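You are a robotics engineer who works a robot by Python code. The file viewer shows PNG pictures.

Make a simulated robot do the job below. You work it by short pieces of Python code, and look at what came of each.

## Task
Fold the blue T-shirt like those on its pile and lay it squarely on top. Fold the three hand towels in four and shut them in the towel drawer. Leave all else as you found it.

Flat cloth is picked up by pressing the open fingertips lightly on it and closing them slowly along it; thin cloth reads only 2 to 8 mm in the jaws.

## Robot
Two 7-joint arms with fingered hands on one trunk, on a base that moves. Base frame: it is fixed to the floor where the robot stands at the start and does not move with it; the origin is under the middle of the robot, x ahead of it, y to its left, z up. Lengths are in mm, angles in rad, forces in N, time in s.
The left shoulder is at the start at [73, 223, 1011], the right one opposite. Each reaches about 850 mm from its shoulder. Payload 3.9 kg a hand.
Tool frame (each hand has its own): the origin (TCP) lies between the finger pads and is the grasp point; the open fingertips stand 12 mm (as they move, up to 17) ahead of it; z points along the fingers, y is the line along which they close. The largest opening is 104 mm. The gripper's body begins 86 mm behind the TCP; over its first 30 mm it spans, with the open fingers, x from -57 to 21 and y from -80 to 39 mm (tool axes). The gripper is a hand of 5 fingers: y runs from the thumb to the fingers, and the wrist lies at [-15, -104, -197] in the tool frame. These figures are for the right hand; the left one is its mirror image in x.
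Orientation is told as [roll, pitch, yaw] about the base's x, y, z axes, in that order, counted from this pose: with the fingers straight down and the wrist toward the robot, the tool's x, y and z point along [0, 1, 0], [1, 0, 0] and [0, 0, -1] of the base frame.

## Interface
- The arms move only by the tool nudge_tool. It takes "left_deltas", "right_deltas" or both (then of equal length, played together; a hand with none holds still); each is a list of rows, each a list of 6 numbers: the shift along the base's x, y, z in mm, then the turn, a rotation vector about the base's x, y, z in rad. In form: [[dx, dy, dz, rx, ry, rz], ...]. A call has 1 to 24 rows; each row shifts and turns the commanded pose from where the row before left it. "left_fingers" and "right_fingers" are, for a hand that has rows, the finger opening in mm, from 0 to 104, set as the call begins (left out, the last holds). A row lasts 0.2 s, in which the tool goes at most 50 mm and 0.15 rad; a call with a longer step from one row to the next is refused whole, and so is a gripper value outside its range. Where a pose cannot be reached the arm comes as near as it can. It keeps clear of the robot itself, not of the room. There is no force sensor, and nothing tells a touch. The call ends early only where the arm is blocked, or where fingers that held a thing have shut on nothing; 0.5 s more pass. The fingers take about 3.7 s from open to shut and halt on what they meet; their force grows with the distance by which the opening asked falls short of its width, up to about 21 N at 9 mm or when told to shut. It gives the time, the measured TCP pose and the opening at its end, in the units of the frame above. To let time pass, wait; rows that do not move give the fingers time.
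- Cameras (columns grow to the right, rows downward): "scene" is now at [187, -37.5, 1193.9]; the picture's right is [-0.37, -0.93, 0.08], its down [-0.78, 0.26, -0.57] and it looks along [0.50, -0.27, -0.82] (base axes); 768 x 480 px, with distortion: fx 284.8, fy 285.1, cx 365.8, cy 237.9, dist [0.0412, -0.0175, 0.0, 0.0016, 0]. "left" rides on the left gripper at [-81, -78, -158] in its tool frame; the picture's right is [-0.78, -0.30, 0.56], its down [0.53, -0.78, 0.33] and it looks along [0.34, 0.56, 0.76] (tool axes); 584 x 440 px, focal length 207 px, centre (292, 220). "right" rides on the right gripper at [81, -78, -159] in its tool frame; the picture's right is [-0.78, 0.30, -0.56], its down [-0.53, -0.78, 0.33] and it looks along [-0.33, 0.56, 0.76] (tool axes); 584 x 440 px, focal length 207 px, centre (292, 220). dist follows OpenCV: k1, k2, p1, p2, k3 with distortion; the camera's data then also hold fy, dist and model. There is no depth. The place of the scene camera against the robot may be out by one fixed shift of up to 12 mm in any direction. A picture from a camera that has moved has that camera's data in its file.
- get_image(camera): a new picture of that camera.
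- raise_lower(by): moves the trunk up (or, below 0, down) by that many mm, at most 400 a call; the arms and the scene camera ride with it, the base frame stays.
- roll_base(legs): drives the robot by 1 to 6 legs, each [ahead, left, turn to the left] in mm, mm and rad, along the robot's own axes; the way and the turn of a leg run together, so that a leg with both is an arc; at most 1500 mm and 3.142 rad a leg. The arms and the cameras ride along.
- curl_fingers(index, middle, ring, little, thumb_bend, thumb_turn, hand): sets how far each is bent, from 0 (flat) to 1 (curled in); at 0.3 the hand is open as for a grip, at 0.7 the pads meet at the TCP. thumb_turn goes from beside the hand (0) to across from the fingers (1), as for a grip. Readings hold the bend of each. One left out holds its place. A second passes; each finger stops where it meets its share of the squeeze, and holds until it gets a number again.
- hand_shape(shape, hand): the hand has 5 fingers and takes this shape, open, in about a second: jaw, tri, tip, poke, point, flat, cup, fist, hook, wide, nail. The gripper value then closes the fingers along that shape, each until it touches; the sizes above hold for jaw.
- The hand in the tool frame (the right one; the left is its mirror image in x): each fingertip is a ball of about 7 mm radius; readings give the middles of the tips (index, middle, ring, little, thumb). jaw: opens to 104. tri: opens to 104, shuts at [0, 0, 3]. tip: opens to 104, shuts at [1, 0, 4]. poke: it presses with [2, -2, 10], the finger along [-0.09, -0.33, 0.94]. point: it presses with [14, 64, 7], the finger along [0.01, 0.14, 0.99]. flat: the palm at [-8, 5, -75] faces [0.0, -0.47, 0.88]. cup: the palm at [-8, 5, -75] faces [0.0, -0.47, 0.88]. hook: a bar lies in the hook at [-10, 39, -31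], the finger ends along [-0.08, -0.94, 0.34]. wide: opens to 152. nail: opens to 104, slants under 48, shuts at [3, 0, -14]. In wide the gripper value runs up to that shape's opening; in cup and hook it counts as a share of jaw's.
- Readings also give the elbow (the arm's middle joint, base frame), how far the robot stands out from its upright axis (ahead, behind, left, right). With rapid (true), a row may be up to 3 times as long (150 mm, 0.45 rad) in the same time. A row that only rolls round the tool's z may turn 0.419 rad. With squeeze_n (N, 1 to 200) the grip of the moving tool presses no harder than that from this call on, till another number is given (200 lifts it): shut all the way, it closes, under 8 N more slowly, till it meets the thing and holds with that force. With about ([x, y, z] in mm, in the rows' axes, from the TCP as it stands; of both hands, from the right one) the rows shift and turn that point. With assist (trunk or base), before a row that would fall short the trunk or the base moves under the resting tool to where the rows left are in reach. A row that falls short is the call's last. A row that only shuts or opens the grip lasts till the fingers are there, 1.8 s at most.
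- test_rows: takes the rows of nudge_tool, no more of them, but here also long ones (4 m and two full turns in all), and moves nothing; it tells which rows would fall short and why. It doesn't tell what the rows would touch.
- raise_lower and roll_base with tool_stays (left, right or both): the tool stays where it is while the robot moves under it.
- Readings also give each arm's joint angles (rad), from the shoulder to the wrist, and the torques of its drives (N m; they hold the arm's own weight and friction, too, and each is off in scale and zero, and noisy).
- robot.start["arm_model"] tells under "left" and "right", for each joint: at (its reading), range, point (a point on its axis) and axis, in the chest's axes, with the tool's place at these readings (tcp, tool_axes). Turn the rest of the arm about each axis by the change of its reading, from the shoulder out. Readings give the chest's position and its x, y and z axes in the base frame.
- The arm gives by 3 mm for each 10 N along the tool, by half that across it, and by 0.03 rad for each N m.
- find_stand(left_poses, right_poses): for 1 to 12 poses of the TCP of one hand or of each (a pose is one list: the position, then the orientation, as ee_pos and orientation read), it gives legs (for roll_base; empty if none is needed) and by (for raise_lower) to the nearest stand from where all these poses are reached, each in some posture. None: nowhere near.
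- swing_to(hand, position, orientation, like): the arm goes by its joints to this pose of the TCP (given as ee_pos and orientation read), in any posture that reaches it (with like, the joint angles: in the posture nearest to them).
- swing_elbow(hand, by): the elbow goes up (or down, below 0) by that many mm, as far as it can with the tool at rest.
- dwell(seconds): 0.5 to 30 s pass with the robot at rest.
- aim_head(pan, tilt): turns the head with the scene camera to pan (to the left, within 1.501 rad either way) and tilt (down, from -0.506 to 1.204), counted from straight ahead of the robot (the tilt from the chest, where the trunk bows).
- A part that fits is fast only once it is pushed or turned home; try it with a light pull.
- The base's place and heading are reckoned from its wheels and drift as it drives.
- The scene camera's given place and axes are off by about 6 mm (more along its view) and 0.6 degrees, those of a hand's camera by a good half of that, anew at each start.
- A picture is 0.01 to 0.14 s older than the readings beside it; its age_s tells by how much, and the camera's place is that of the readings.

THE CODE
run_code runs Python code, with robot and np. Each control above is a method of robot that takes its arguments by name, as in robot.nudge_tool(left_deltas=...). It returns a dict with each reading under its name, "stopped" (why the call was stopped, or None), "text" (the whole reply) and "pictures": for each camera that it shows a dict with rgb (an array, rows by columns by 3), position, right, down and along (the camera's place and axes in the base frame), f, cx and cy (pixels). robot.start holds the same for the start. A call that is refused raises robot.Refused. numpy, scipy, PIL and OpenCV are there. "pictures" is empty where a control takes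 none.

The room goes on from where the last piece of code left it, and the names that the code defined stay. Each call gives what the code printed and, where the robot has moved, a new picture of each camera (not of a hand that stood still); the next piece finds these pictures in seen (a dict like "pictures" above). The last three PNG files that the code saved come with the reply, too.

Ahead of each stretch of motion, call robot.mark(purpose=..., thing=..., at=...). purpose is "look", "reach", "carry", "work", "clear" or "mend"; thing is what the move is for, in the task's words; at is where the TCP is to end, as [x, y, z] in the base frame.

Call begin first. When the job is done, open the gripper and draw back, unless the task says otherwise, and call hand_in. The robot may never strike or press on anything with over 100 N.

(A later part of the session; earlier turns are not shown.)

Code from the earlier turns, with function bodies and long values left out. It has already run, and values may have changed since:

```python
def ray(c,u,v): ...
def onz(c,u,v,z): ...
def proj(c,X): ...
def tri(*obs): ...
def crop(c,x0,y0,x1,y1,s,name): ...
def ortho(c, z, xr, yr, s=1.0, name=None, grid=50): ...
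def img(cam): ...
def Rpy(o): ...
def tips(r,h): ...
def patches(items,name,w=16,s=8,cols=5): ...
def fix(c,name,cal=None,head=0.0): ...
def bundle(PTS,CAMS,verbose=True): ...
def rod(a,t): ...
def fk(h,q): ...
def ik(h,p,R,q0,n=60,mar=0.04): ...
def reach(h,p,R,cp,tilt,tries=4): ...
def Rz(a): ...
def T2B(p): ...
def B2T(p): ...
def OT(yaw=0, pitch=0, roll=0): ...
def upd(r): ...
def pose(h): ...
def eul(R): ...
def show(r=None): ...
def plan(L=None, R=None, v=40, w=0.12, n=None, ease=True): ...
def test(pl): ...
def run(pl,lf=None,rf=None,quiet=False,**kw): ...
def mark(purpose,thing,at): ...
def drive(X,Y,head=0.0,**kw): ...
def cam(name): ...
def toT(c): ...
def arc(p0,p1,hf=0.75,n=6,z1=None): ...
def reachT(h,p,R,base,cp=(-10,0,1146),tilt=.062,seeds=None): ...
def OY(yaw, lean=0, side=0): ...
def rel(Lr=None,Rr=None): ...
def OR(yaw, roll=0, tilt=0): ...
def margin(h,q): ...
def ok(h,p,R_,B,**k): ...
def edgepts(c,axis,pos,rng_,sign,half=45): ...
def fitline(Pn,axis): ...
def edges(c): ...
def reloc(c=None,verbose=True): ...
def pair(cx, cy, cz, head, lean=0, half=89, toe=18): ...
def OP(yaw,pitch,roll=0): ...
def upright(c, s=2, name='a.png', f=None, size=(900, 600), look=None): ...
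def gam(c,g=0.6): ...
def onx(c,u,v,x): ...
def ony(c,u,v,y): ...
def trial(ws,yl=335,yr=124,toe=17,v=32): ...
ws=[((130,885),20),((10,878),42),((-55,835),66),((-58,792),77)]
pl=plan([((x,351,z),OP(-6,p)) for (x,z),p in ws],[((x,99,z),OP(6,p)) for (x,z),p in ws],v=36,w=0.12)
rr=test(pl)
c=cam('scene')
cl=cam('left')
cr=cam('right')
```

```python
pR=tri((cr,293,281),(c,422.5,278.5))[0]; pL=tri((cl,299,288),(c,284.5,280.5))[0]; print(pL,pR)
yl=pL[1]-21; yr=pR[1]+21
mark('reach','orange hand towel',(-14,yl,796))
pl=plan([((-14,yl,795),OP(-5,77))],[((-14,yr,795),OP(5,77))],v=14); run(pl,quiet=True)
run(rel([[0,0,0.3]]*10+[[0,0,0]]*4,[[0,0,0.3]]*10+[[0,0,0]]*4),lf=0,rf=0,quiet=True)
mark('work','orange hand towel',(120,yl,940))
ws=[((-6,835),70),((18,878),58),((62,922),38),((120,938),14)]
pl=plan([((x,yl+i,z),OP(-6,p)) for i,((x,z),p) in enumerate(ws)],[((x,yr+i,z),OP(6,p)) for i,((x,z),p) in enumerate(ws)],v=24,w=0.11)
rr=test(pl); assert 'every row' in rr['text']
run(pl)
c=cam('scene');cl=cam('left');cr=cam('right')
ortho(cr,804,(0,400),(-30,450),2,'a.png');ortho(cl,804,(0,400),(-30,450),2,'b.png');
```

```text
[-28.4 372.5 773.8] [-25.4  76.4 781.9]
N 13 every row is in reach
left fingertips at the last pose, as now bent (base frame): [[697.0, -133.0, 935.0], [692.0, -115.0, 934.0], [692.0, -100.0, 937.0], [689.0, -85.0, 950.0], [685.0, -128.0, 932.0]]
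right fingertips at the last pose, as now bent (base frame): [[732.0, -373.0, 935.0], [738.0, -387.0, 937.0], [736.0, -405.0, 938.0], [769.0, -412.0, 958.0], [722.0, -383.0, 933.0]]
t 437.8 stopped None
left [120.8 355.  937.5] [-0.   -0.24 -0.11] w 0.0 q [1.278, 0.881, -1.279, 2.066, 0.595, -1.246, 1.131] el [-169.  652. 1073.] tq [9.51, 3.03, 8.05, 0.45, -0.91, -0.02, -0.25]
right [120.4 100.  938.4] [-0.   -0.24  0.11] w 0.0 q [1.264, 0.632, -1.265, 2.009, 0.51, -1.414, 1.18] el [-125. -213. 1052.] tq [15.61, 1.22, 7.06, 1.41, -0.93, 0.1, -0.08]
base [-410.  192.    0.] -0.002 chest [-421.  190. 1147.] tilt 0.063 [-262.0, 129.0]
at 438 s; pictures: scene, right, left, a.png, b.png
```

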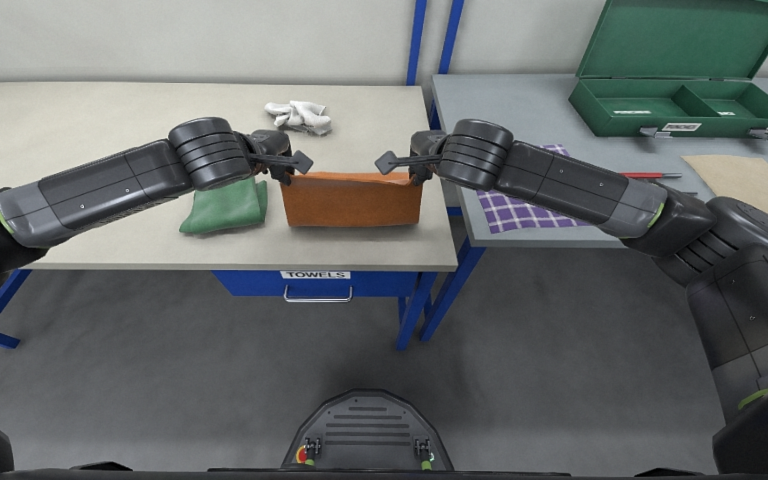

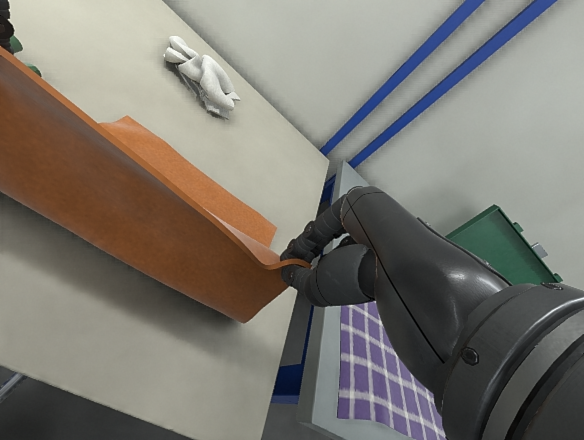

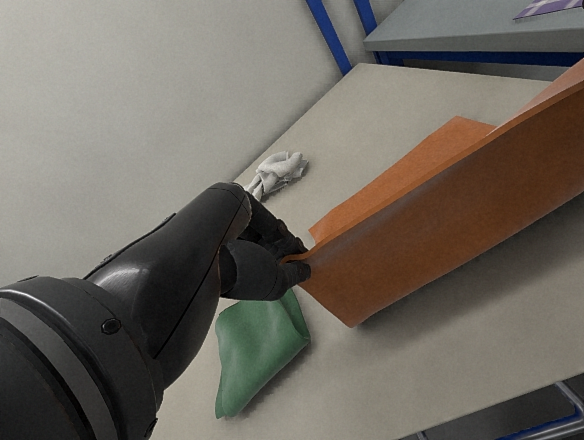

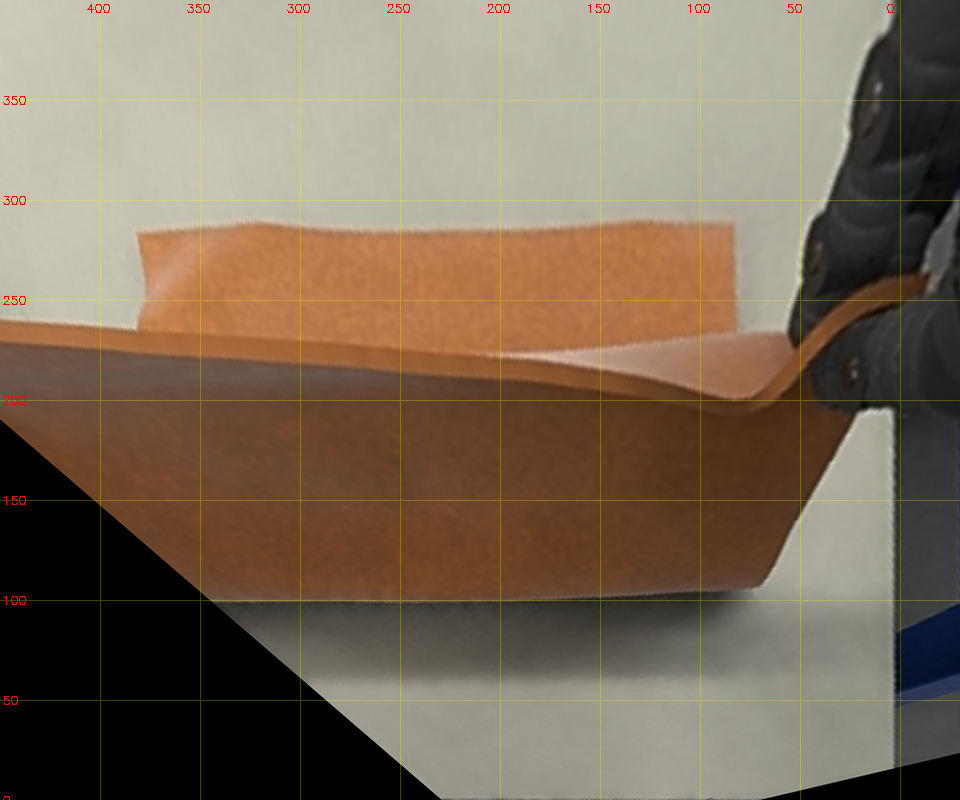

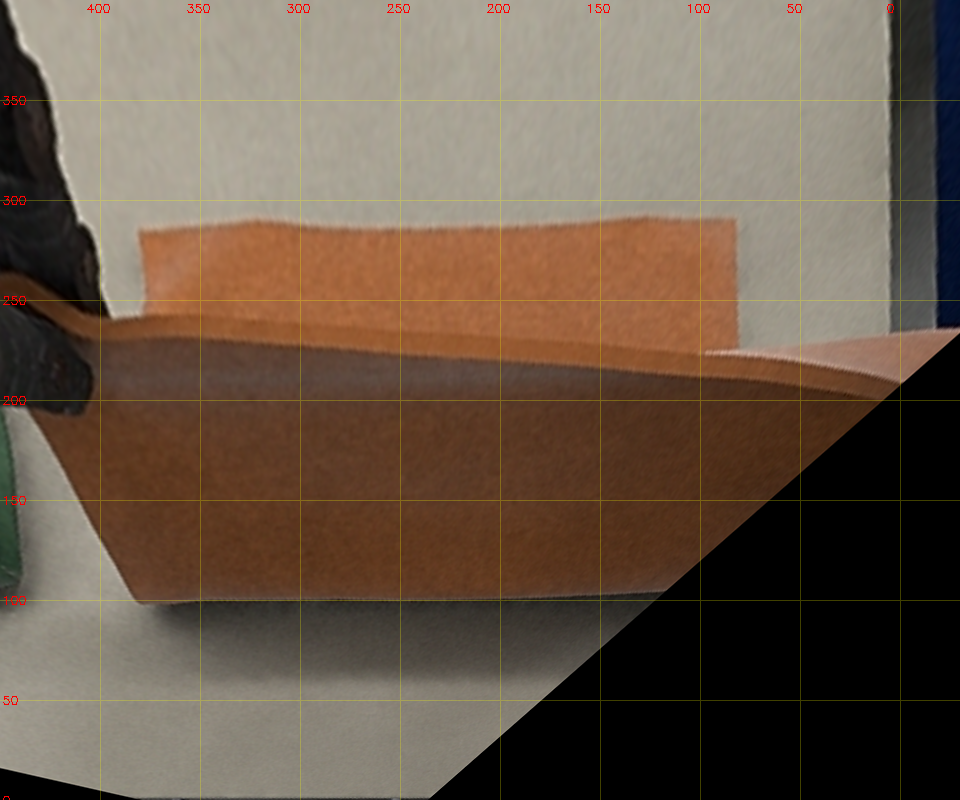

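```python
mark('work','orange hand towel',(260,358,830))
ws=[((182,912),-4),((228,870),-16),((252,842),-18),((260,830),-18)]
pl=plan([((x-1,358,z),OP(-7,p)) for (x,z),p in ws],[((x+2,103,z),OP(7,p)) for (x,z),p in ws],v=22,w=0.11)
rr=test(pl); assert 'every row' in rr['text']
run(pl)
c=cam('scene');cl=cam('left');cr=cam('right')
ortho(c,812,(50,400),(-30,450),2,'a.png')
upright(cr,look=(255,180,815),f=600,name='b.png',size=(1100,700));
```

```text
N 10 every row is in reach
left fingertips at the last pose, as now bent (base frame): [[831.0, -111.0, 826.0], [827.0, -93.0, 828.0], [829.0, -78.0, 831.0], [833.0, -63.0, 842.0], [820.0, -105.0, 829.0]]
right fingertips at the last pose, as now bent (base frame): [[870.0, -351.0, 825.0], [877.0, -365.0, 826.0], [876.0, -382.0, 830.0], [907.0, -389.0, 833.0], [860.0, -359.0, 830.0]]
t 441.2 stopped None
left [259.2 357.7 829.9] [ 0.    0.32 -0.12] w 0.0 q [1.389, 0.244, -1.276, 0.653, 1.145, -1.204, 0.286] el [ -66.  471. 1073.] tq [14.48, 1.96, 4.55, 1.86, -0.45, 0.04, -0.26]
right [262.7 102.7 829.1] [0.   0.31 0.12] w 0.0 q [1.405, -0.009, -1.194, 0.412, 1.044, -1.185, 0.284] el [ -62.  -14. 1079.] tq [20.94, 0.51, 2.3, 2.5, -0.5, 0.2, -0.08]
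base [-410.  192.    0.] -0.002 chest [-419.  190. 1147.] tilt 0.065 [-262.0, 129.0]
at 441 s; pictures: scene, right, left, a.png, b.png
```

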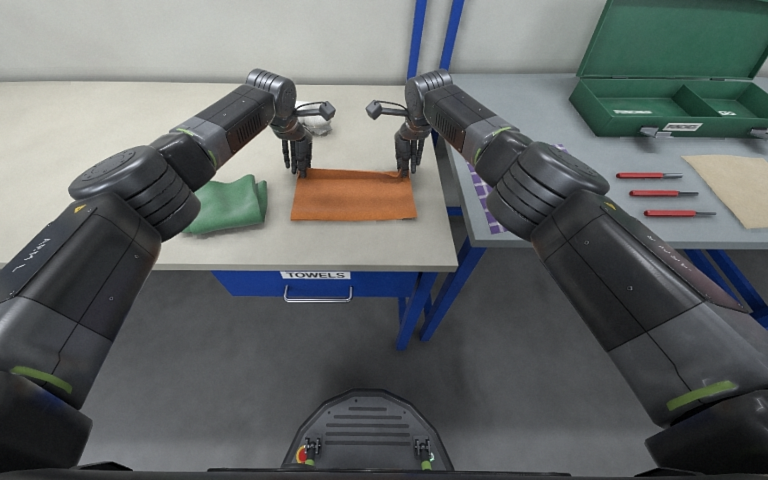

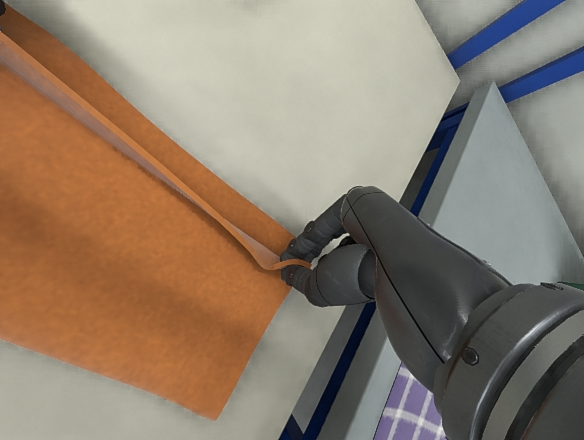

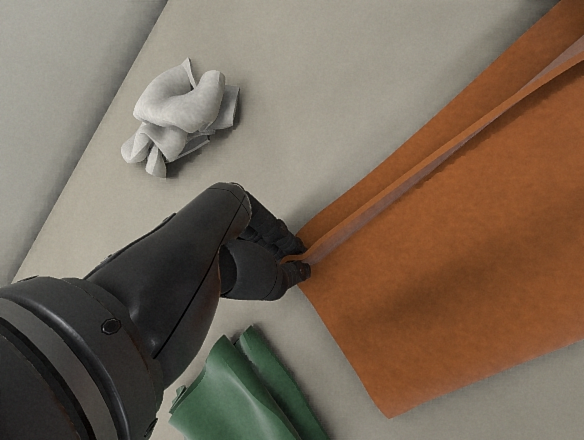

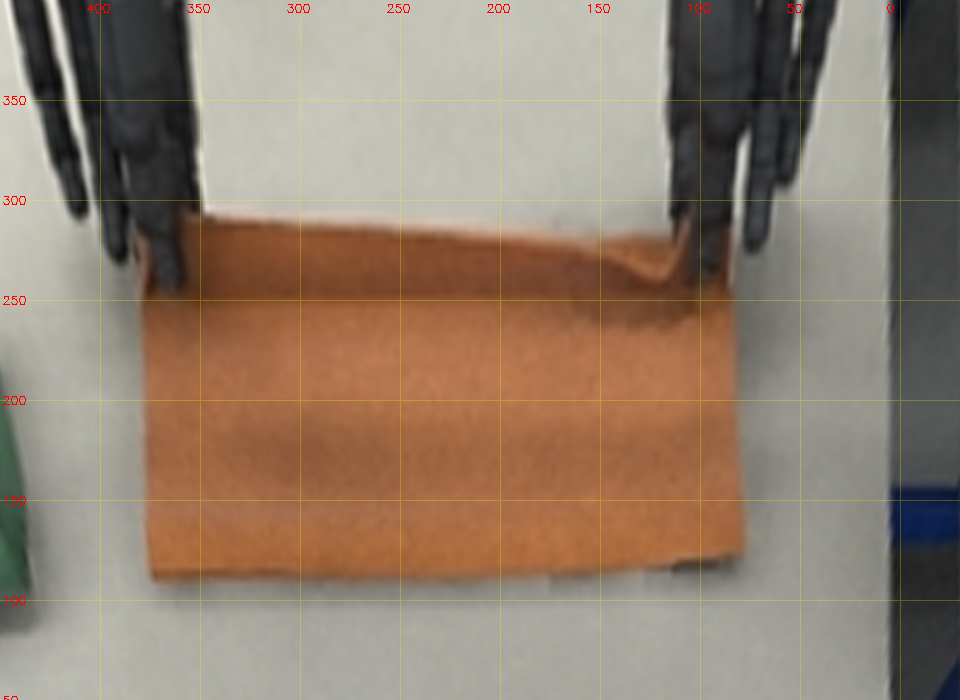

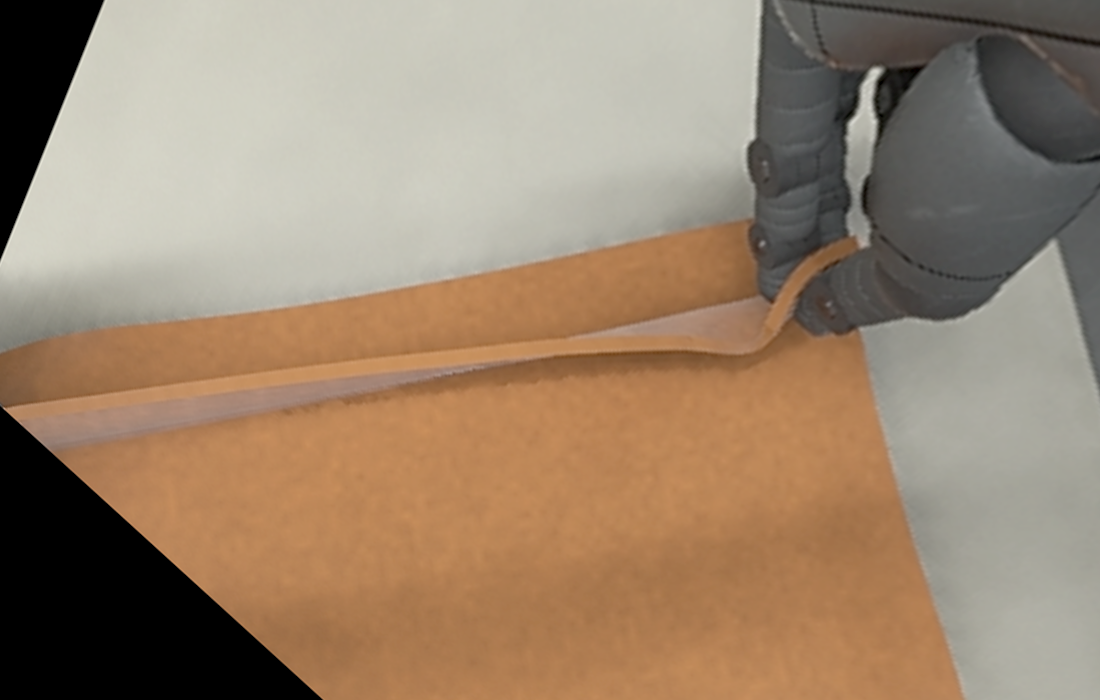

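```python
mark('clear','orange hand towel',(305,358,885))
run(rel([[0,0,0.6]]*6,[[0,0,0.6]]*6),lf=38,rf=38,quiet=True)
ws=[((285,838),-6),((312,848),4),((305,890),8)]
pl=plan([((x,360,z),OP(-7,p)) for (x,z),p in ws],[((x,101,z),OP(7,p)) for (x,z),p in ws],v=18,w=0.11)
rr=test(pl); assert 'every row' in rr['text']
run(pl)
c=cam('scene');cl=cam('left');cr=cam('right')
ortho(c,810,(50,400),(-30,450),2,'a.png');
```

```text
N 7 every row is in reach
left fingertips at the last pose, as now bent (base frame): [[900.0, -101.0, 890.0], [900.0, -84.0, 890.0], [900.0, -68.0, 895.0], [900.0, -52.0, 907.0], [848.0, -96.0, 884.0]]
right fingertips at the last pose, as now bent (base frame): [[936.0, -339.0, 890.0], [941.0, -355.0, 890.0], [945.0, -371.0, 894.0], [948.0, -385.0, 906.0], [887.0, -358.0, 884.0]]
t 445.8 stopped None
left [304.7 359.6 890.8] [ 0.   -0.14 -0.13] w 39.0 q [1.37, 0.466, -1.295, 1.082, 0.88, -0.908, 0.597] el [ -88.  541. 1073.] tq [14.44, 1.22, 6.75, 1.64, -0.39, 0.6, -0.12]
right [305.3 102.4 890.9] [ 0.   -0.14  0.13] w 39.1 q [1.368, 0.271, -1.276, 0.997, 0.773, -0.962, 0.689] el [ -73. -105. 1068.] tq [20.79, -0.24, 6.2, 2.35, -0.44, 0.65, 0.04]
base [-410.  192.    0.] -0.002 chest [-419.  190. 1147.] tilt 0.064 [-262.0, 129.0]
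at 446 s; pictures: scene, right, left, a.png
```

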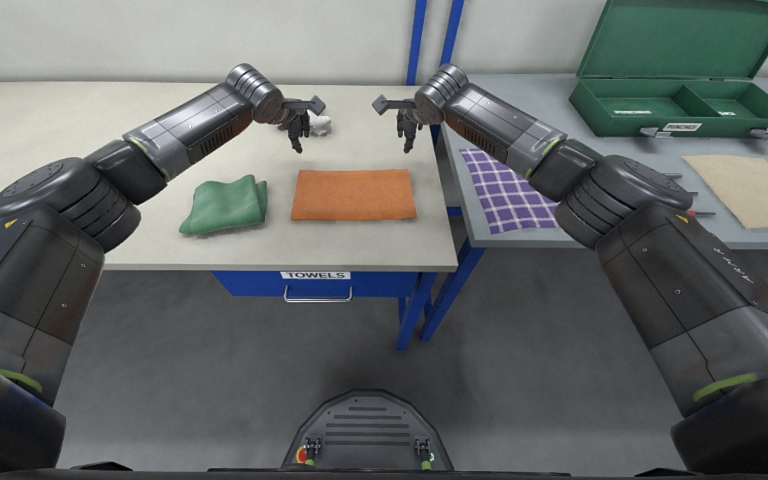

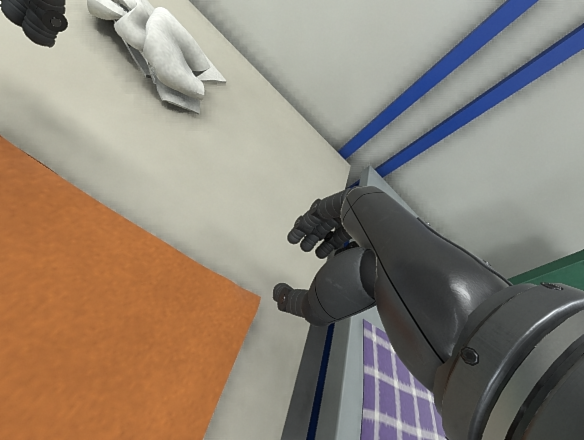

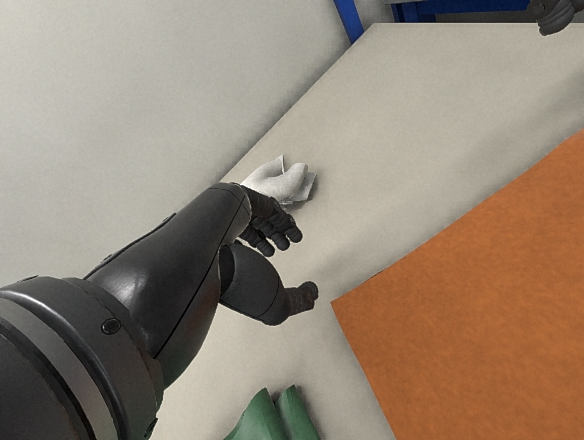

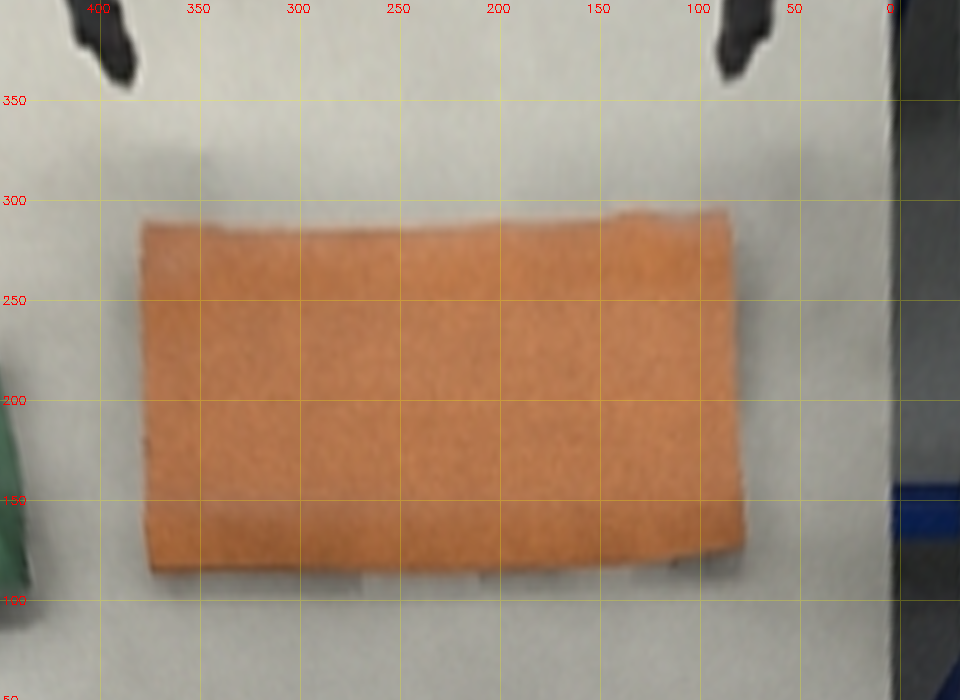

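```python
mark('work','orange hand towel',(108,288,815))
RL9=OR(-90,2,1)
pl=plan([((245,295,890),OR(-48,6,0)),((200,230,850),RL9)],[((170,-10,935),OP(15,12)),((40,-110,950),OP(25,15))],v=30,w=0.12)
rr=test(pl); assert 'every row' in rr['text']
run(pl,lf=104,quiet=True)
run(plan([((200,230,824),RL9),((200,230,815),RL9)],None,v=10),quiet=True)
pl=plan([((192,242,815),OR(-62,1,1)),((166,266,815),OR(-28,0,1)),((134,283,815),OR(-2,0,1)),((108,288,815),OR(6,0,1))],None,v=14,w=0.09)
rr=test(pl); assert 'every row' in rr['text']
run(pl)
c=cam('scene');cl=cam('left');cr=cam('right')
ortho(c,808,(-100,350),(30,500),2,'a.png');
```

```text
N 15 every row is in reach
left fingertips at the last pose, as now bent (base frame): [[787.0, -265.0, 846.0], [804.0, -263.0, 847.0], [820.0, -262.0, 852.0], [835.0, -261.0, 864.0], [785.0, -212.0, 846.0]]
right fingertips at the last pose, as now bent (base frame): [[699.0, -580.0, 952.0], [709.0, -594.0, 953.0], [718.0, -609.0, 957.0], [723.0, -622.0, 968.0], [659.0, -614.0, 940.0]]
N 22 every row is in reach
left fingertips at the last pose, as now bent (base frame): [[748.0, -187.0, 810.0], [744.0, -170.0, 811.0], [741.0, -154.0, 814.0], [734.0, -140.0, 833.0], [632.0, -210.0, 810.0]]
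t 457.3 stopped None
left [109.4 287.8 816.5] [ 0.   -0.02  0.1 ] w 92.4 q [1.112, 0.557, -1.333, 1.81, 0.49, -1.442, 1.319] el [-128.  567. 1006.] tq [7.98, 1.28, 4.55, 2.05, -0.04, -0.36, -0.22]
right [  39.5 -111.1  949.7] [ 0.   -0.26  0.43] w 39.1 q [1.175, 1.492, -1.204, 2.171, 1.171, -0.644, 0.412] el [-342. -359. 1132.] tq [7.48, 4.07, 6.88, 0.48, -0.24, 0.92, 0.05]
base [-410.  192.    0.] -0.002 chest [-422.  188. 1147.] tilt 0.062 [-262.0, 129.0]
at 459 s; pictures: scene, right, left, a.png
```

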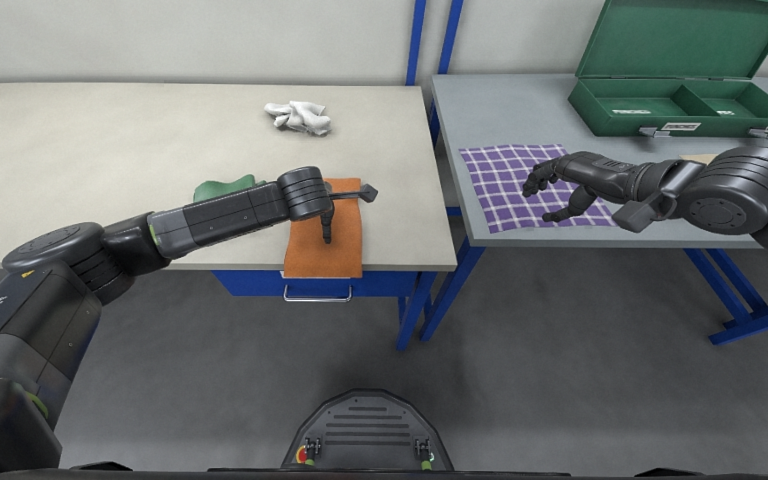

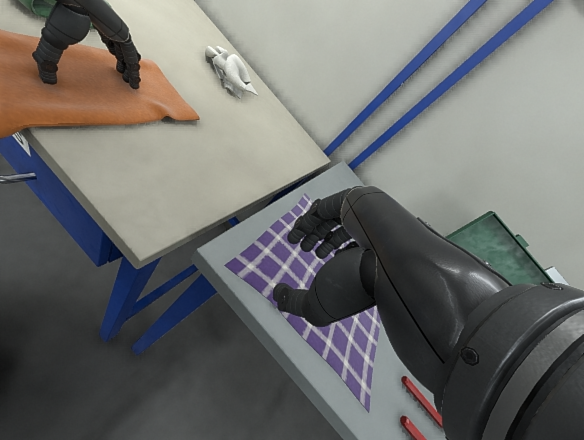

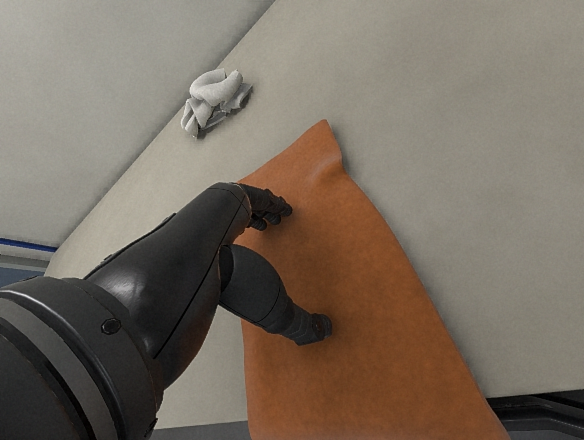

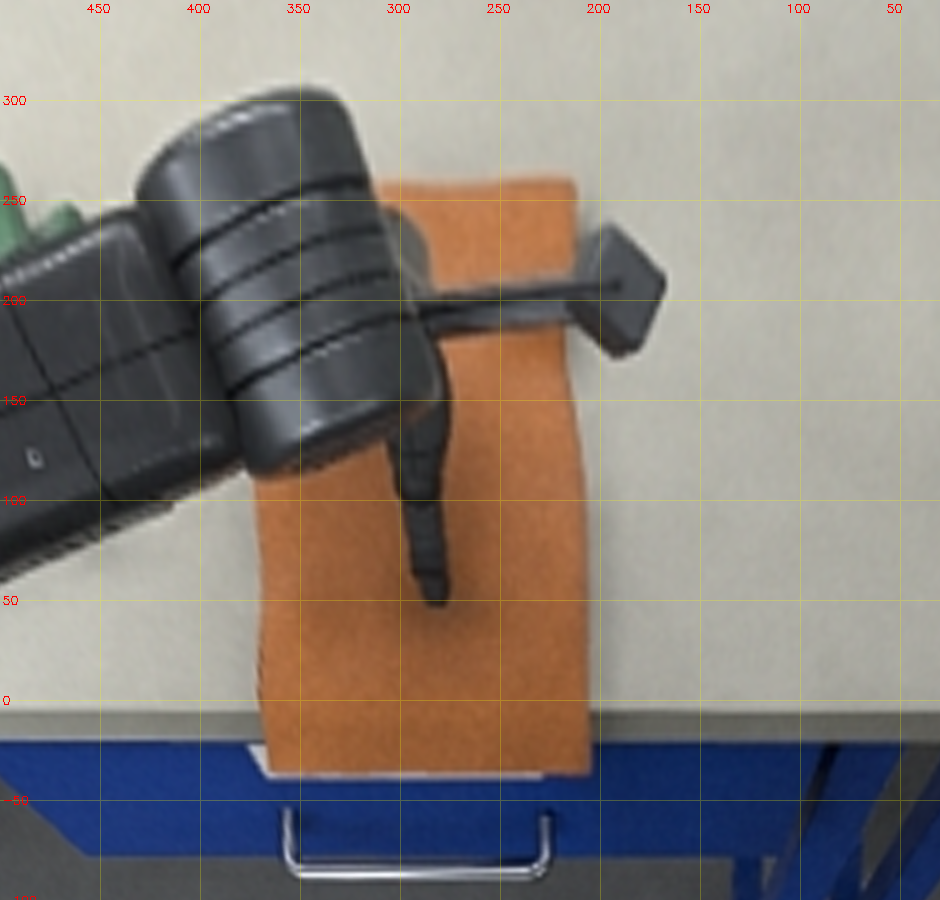

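```python
mark('reach','orange hand towel',(-14,288,796))
run(plan([((101,288,815),OR(6,0,1))],None,v=7),quiet=True)
pl=plan([((100,288,845),OP(4,2)),((10,288,875),OP(2,35)),((-56,288,832),OP(0,65)),((-58,288,794),OP(0,77))],None,v=32,w=0.12)
rr=test(pl); assert 'every row' in rr['text']
run(pl,lf=76)
c=cam('scene');cl=cam('left');cr=cam('right')
ortho(c,808,(-100,350),(30,500),2,'a.png')
upright(cl,look=(-20,288,790),f=600,name='b.png',size=(1100,500))
upright(cr,look=(80,288,800),f=900,name='c.png',size=(1100,500));
```

```text
N 14 every row is in reach
left fingertips at the last pose, as now bent (base frame): [[540.0, -223.0, 837.0], [540.0, -206.0, 845.0], [534.0, -191.0, 847.0], [512.0, -178.0, 848.0], [512.0, -221.0, 735.0]]
t 465.0 stopped None
left [-60.4 289.  788.6] [ 0.02 -1.34 -0.02] w 78.5 q [0.421, 0.571, -1.712, 1.737, -1.641, -1.737, 1.96] el [-283.  572.  876.] tq [4.15, 1.45, 2.93, 4.09, -0.92, -0.59, -0.13]
right [  38.6 -111.2  950. ] [ 0.   -0.26  0.43] w 39.1 q [1.175, 1.492, -1.204, 2.171, 1.173, -0.644, 0.41] el [-342. -359. 1132.] tq [7.93, 4.47, 7.23, 0.97, -0.14, 0.86, 0.0]
base [-410.  192.    0.] -0.002 chest [-423.  188. 1147.] tilt 0.061 [-262.0, 129.0]
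at 465 s; pictures: scene, left, a.png, b.png, c.png
```

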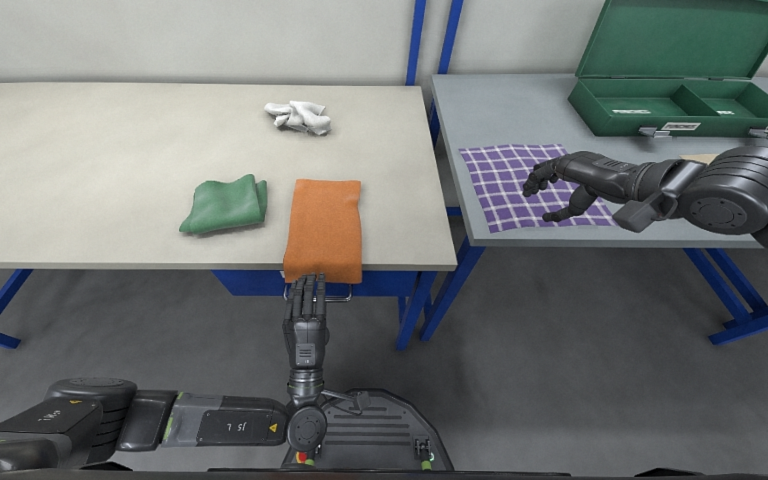

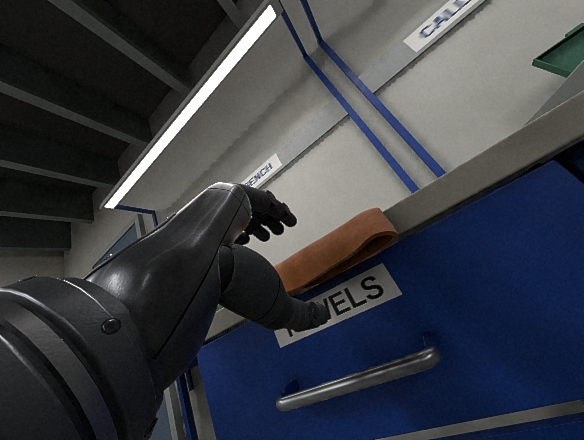

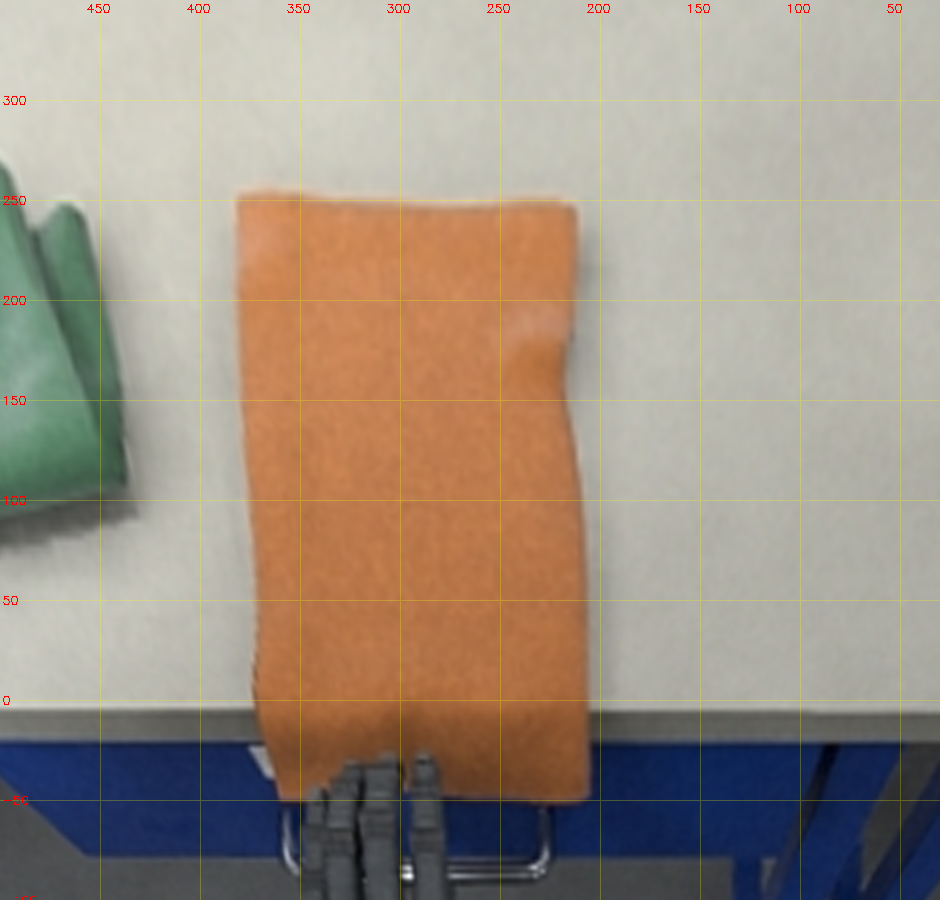

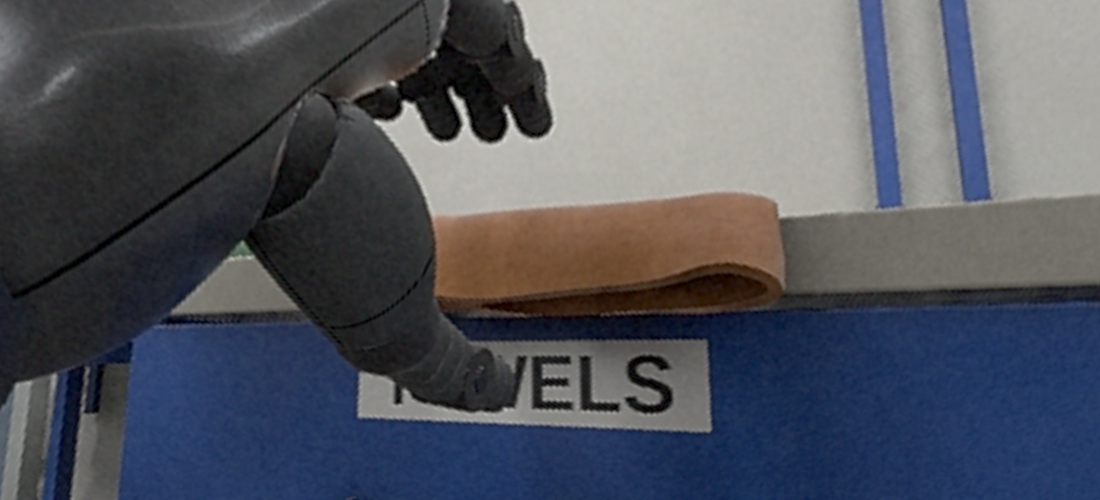

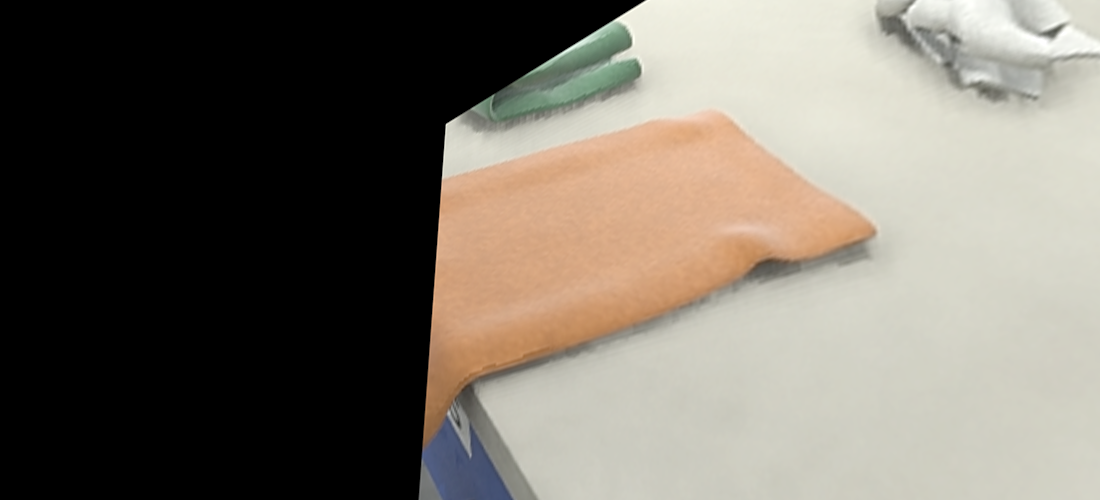

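```python
mark('reach','orange hand towel',(-14,292,796))
run(plan([((-14,292,795),OP(0,77))],None,v=14),quiet=True)
run(rel([[0,0,0.3]]*10+[[0,0,0]]*4,None),lf=0,quiet=True)
mark('work','orange hand towel',(105,295,912))
ws=[((-4,833),70),((20,870),58),((58,900),38),((105,912),10)]
pl=plan([((x,292+i,z),OP(0,p)) for i,((x,z),p) in enumerate(ws)],None,v=22,w=0.11)
rr=test(pl); assert 'every row' in rr['text']
run(pl)
c=cam('scene');cl=cam('left');cr=cam('right')
ortho(cl,808,(0,350),(130,450),2.5,'a.png')
upright(cr,look=(130,288,840),f=900,name='c.png',size=(1100,600));
```

```text
N 13 every row is in reach
left fingertips at the last pose, as now bent (base frame): [[699.0, -190.0, 908.0], [696.0, -176.0, 909.0], [686.0, -160.0, 911.0], [684.0, -145.0, 924.0], [686.0, -184.0, 908.0]]
t 476.3 stopped None
left [108.3 295.1 910.9] [ 0.   -0.18 -0.  ] w 0.0 q [1.061, 0.595, -1.08, 2.016, 0.428, -1.559, 1.126] el [-139.  580. 1001.] tq [9.59, 2.35, 6.79, 2.46, -0.89, 0.13, -0.14]
right [  39.7 -111.1  949.5] [ 0.   -0.26  0.43] w 39.1 q [1.173, 1.492, -1.204, 2.171, 1.171, -0.644, 0.41] el [-342. -359. 1132.] tq [7.96, 4.41, 7.28, 1.0, -0.17, 0.88, 0.01]
base [-410.  192.    0.] -0.002 chest [-422.  188. 1147.] tilt 0.062 [-262.0, 129.0]
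at 476 s; pictures: scene, left, a.png, c.png
```

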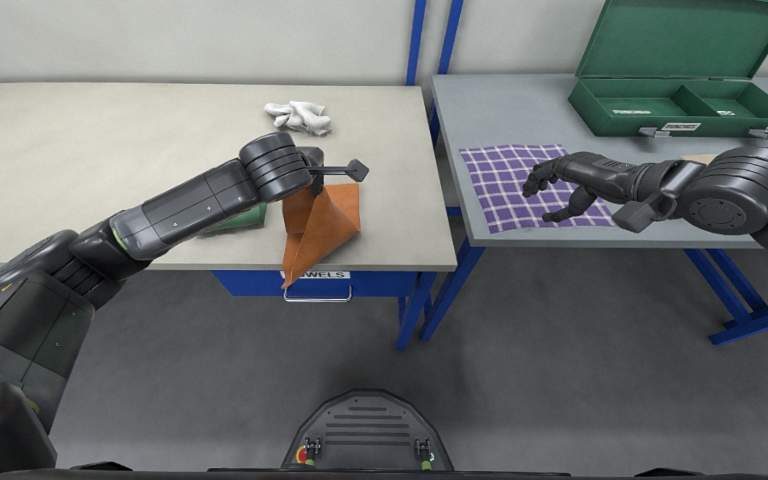

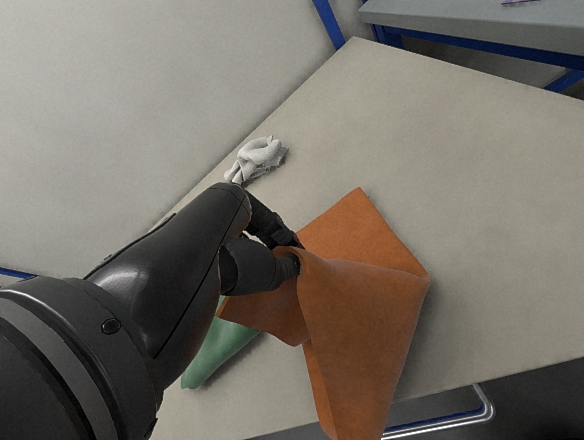

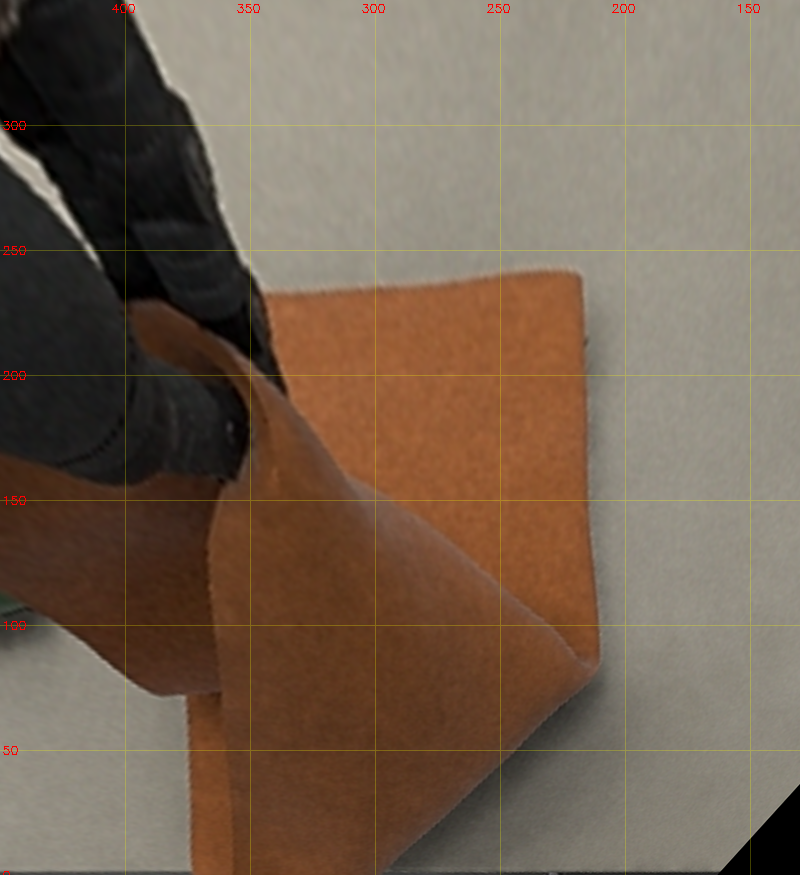

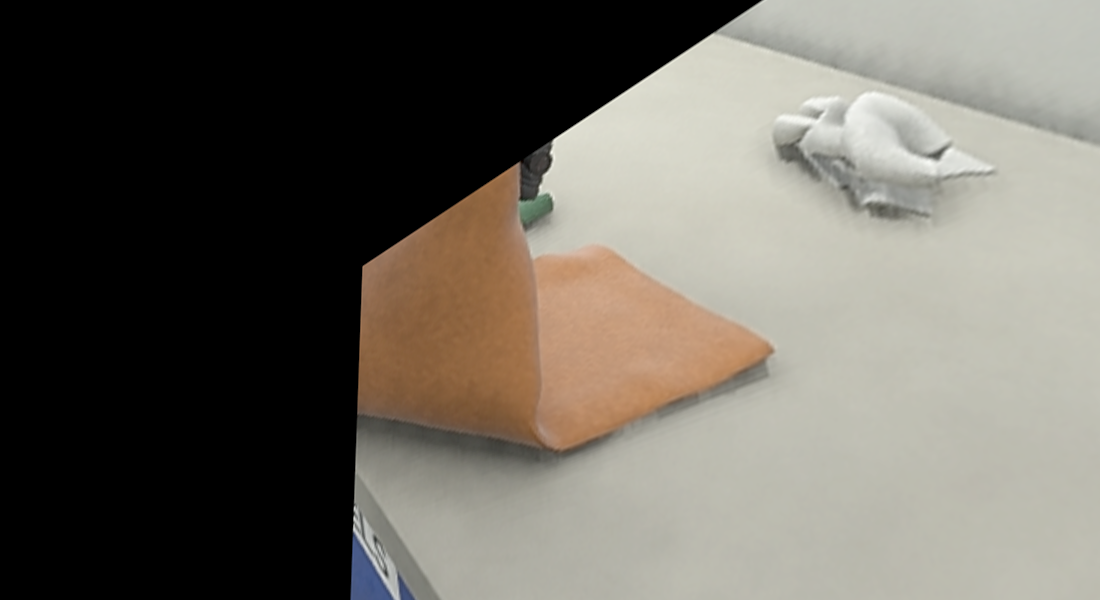

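```python
mark('mend','orange hand towel',(-28,291,805))
ws=[((52,903),38),((8,872),58),((-18,835),70),((-28,805),77)]
pl=plan([((x,292,z),OP(0,p)) for i,((x,z),p) in enumerate(ws)],None,v=22,w=0.11)
rr=test(pl); assert 'every row' in rr['text']
run(pl)
c=cam('scene');cl=cam('left');cr=cam('right')
ortho(c,808,(-100,350),(30,500),2,'a.png')
upright(cl,look=(-20,288,790),f=600,name='b.png',size=(1100,500));
```

```text
N 13 every row is in reach
left fingertips at the last pose, as now bent (base frame): [[561.0, -213.0, 813.0], [559.0, -199.0, 814.0], [551.0, -183.0, 807.0], [537.0, -170.0, 812.0], [556.0, -207.0, 801.0]]
t 479.9 stopped None
left [-28.8 292.7 805.5] [ 0.   -1.33 -0.  ] w 0.0 q [0.469, 0.595, -1.667, 1.77, -1.588, -1.67, 1.963] el [-270.  579.  885.] tq [5.26, 3.2, 3.5, 4.5, -0.88, -0.58, -0.26]
right [  38.8 -111.1  949.9] [ 0.   -0.26  0.43] w 39.1 q [1.173, 1.492, -1.204, 2.171, 1.171, -0.644, 0.41] el [-342. -359. 1132.] tq [8.13, 4.42, 6.94, 0.79, -0.15, 0.86, 0.05]
base [-410.  192.    0.] -0.002 chest [-423.  188. 1147.] tilt 0.061 [-262.0, 129.0]
at 481 s; pictures: scene, left, a.png, b.png
```

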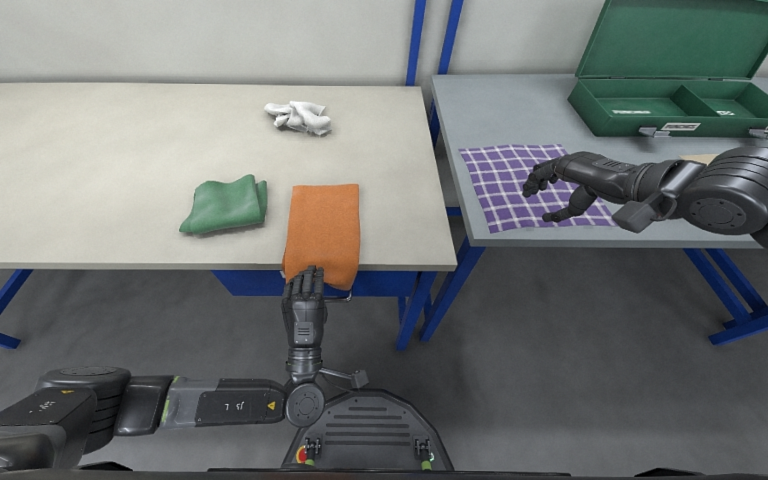

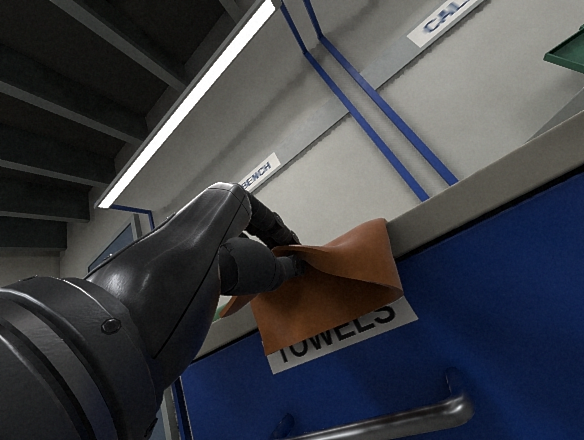

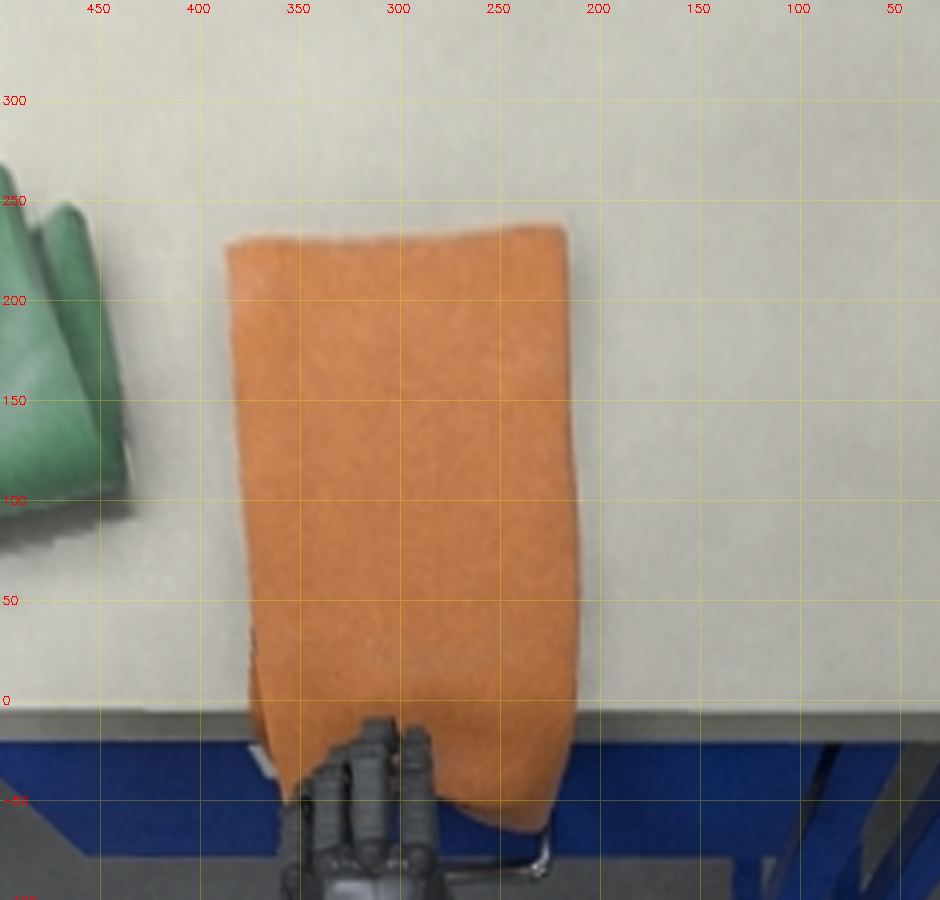

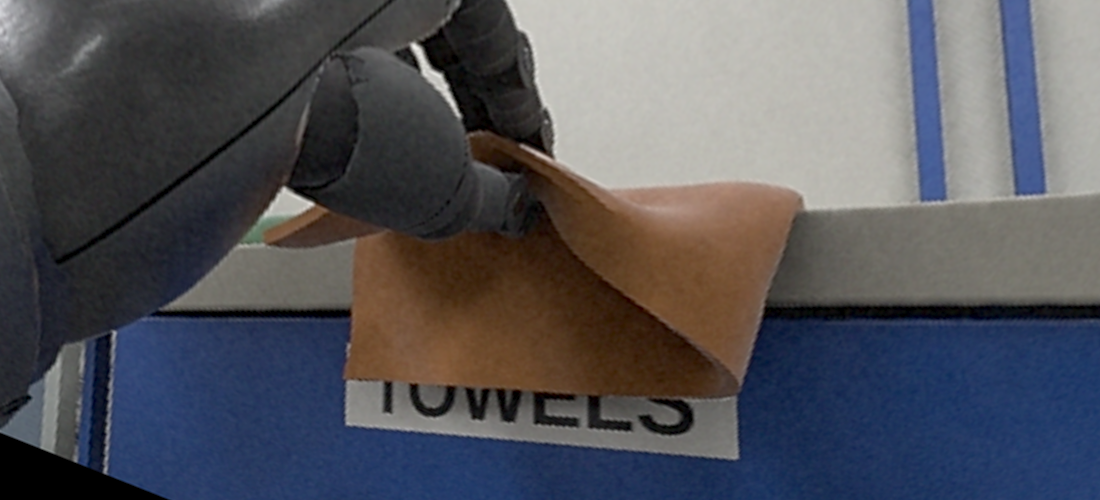

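```python
mark('mend','orange hand towel',(167,293,815))
RD=OR(70,0,1)
pl=plan(None,[((100,150,925),OP(50,8)),((138,288,860),RD),((140,293,826),RD),((140,293,815),RD)],v=32,w=0.12)
rr=test(pl); assert 'every row' in rr['text']
run(pl,rf=60,quiet=True)
pl=plan([((-32,292,803),OP(0,77)),((-50,292,798),OP(0,77)),((-60,292,794),OP(0,77))],[((140,293,815),RD),((145,293,815),RD),((167,293,815),RD)],n=14,v=10)
rr=test(pl); assert 'every row' in rr['text']
run(pl,lf=76)
c=cam('scene');cl=cam('left');cr=cam('right')
ortho(c,808,(-100,350),(30,500),2,'a.png')
upright(cl,look=(-20,288,790),f=600,name='b.png',size=(1100,500));
```

```text
N 17 every row is in reach
right fingertips at the last pose, as now bent (base frame): [[721.0, -158.0, 811.0], [738.0, -161.0, 811.0], [755.0, -164.0, 815.0], [769.0, -166.0, 827.0], [717.0, -211.0, 811.0]]
N 14 every row is in reach
left fingertips at the last pose, as now bent (base frame): [[529.0, -219.0, 802.0], [527.0, -205.0, 803.0], [519.0, -189.0, 796.0], [505.0, -176.0, 800.0], [524.0, -213.0, 791.0]]
right fingertips at the last pose, as now bent (base frame): [[749.0, -146.0, 809.0], [766.0, -150.0, 809.0], [783.0, -152.0, 813.0], [797.0, -154.0, 825.0], [740.0, -221.0, 809.0]]
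t 488.2 stopped None
left [-61.2 290.8 793.9] [ 0.   -1.34 -0.  ] w 74.2 q [0.422, 0.576, -1.714, 1.751, -1.648, -1.738, 1.953] el [-283.  574.  877.] tq [4.28, 2.55, 2.82, 4.15, -0.95, -0.73, -0.18]
right [165.1 294.3 816.4] [ 0.01 -0.02  1.22] w 50.7 q [1.283, 0.021, -1.339, 0.885, 1.47, -0.915, -0.504] el [ -74.  -23. 1037.] tq [16.31, -1.38, 3.75, 1.12, -0.34, 0.49, -0.11]
base [-410.  192.    0.] -0.002 chest [-423.  190. 1147.] tilt 0.061 [-262.0, 129.0]
at 488 s; pictures: scene, right, left, a.png, b.png
```

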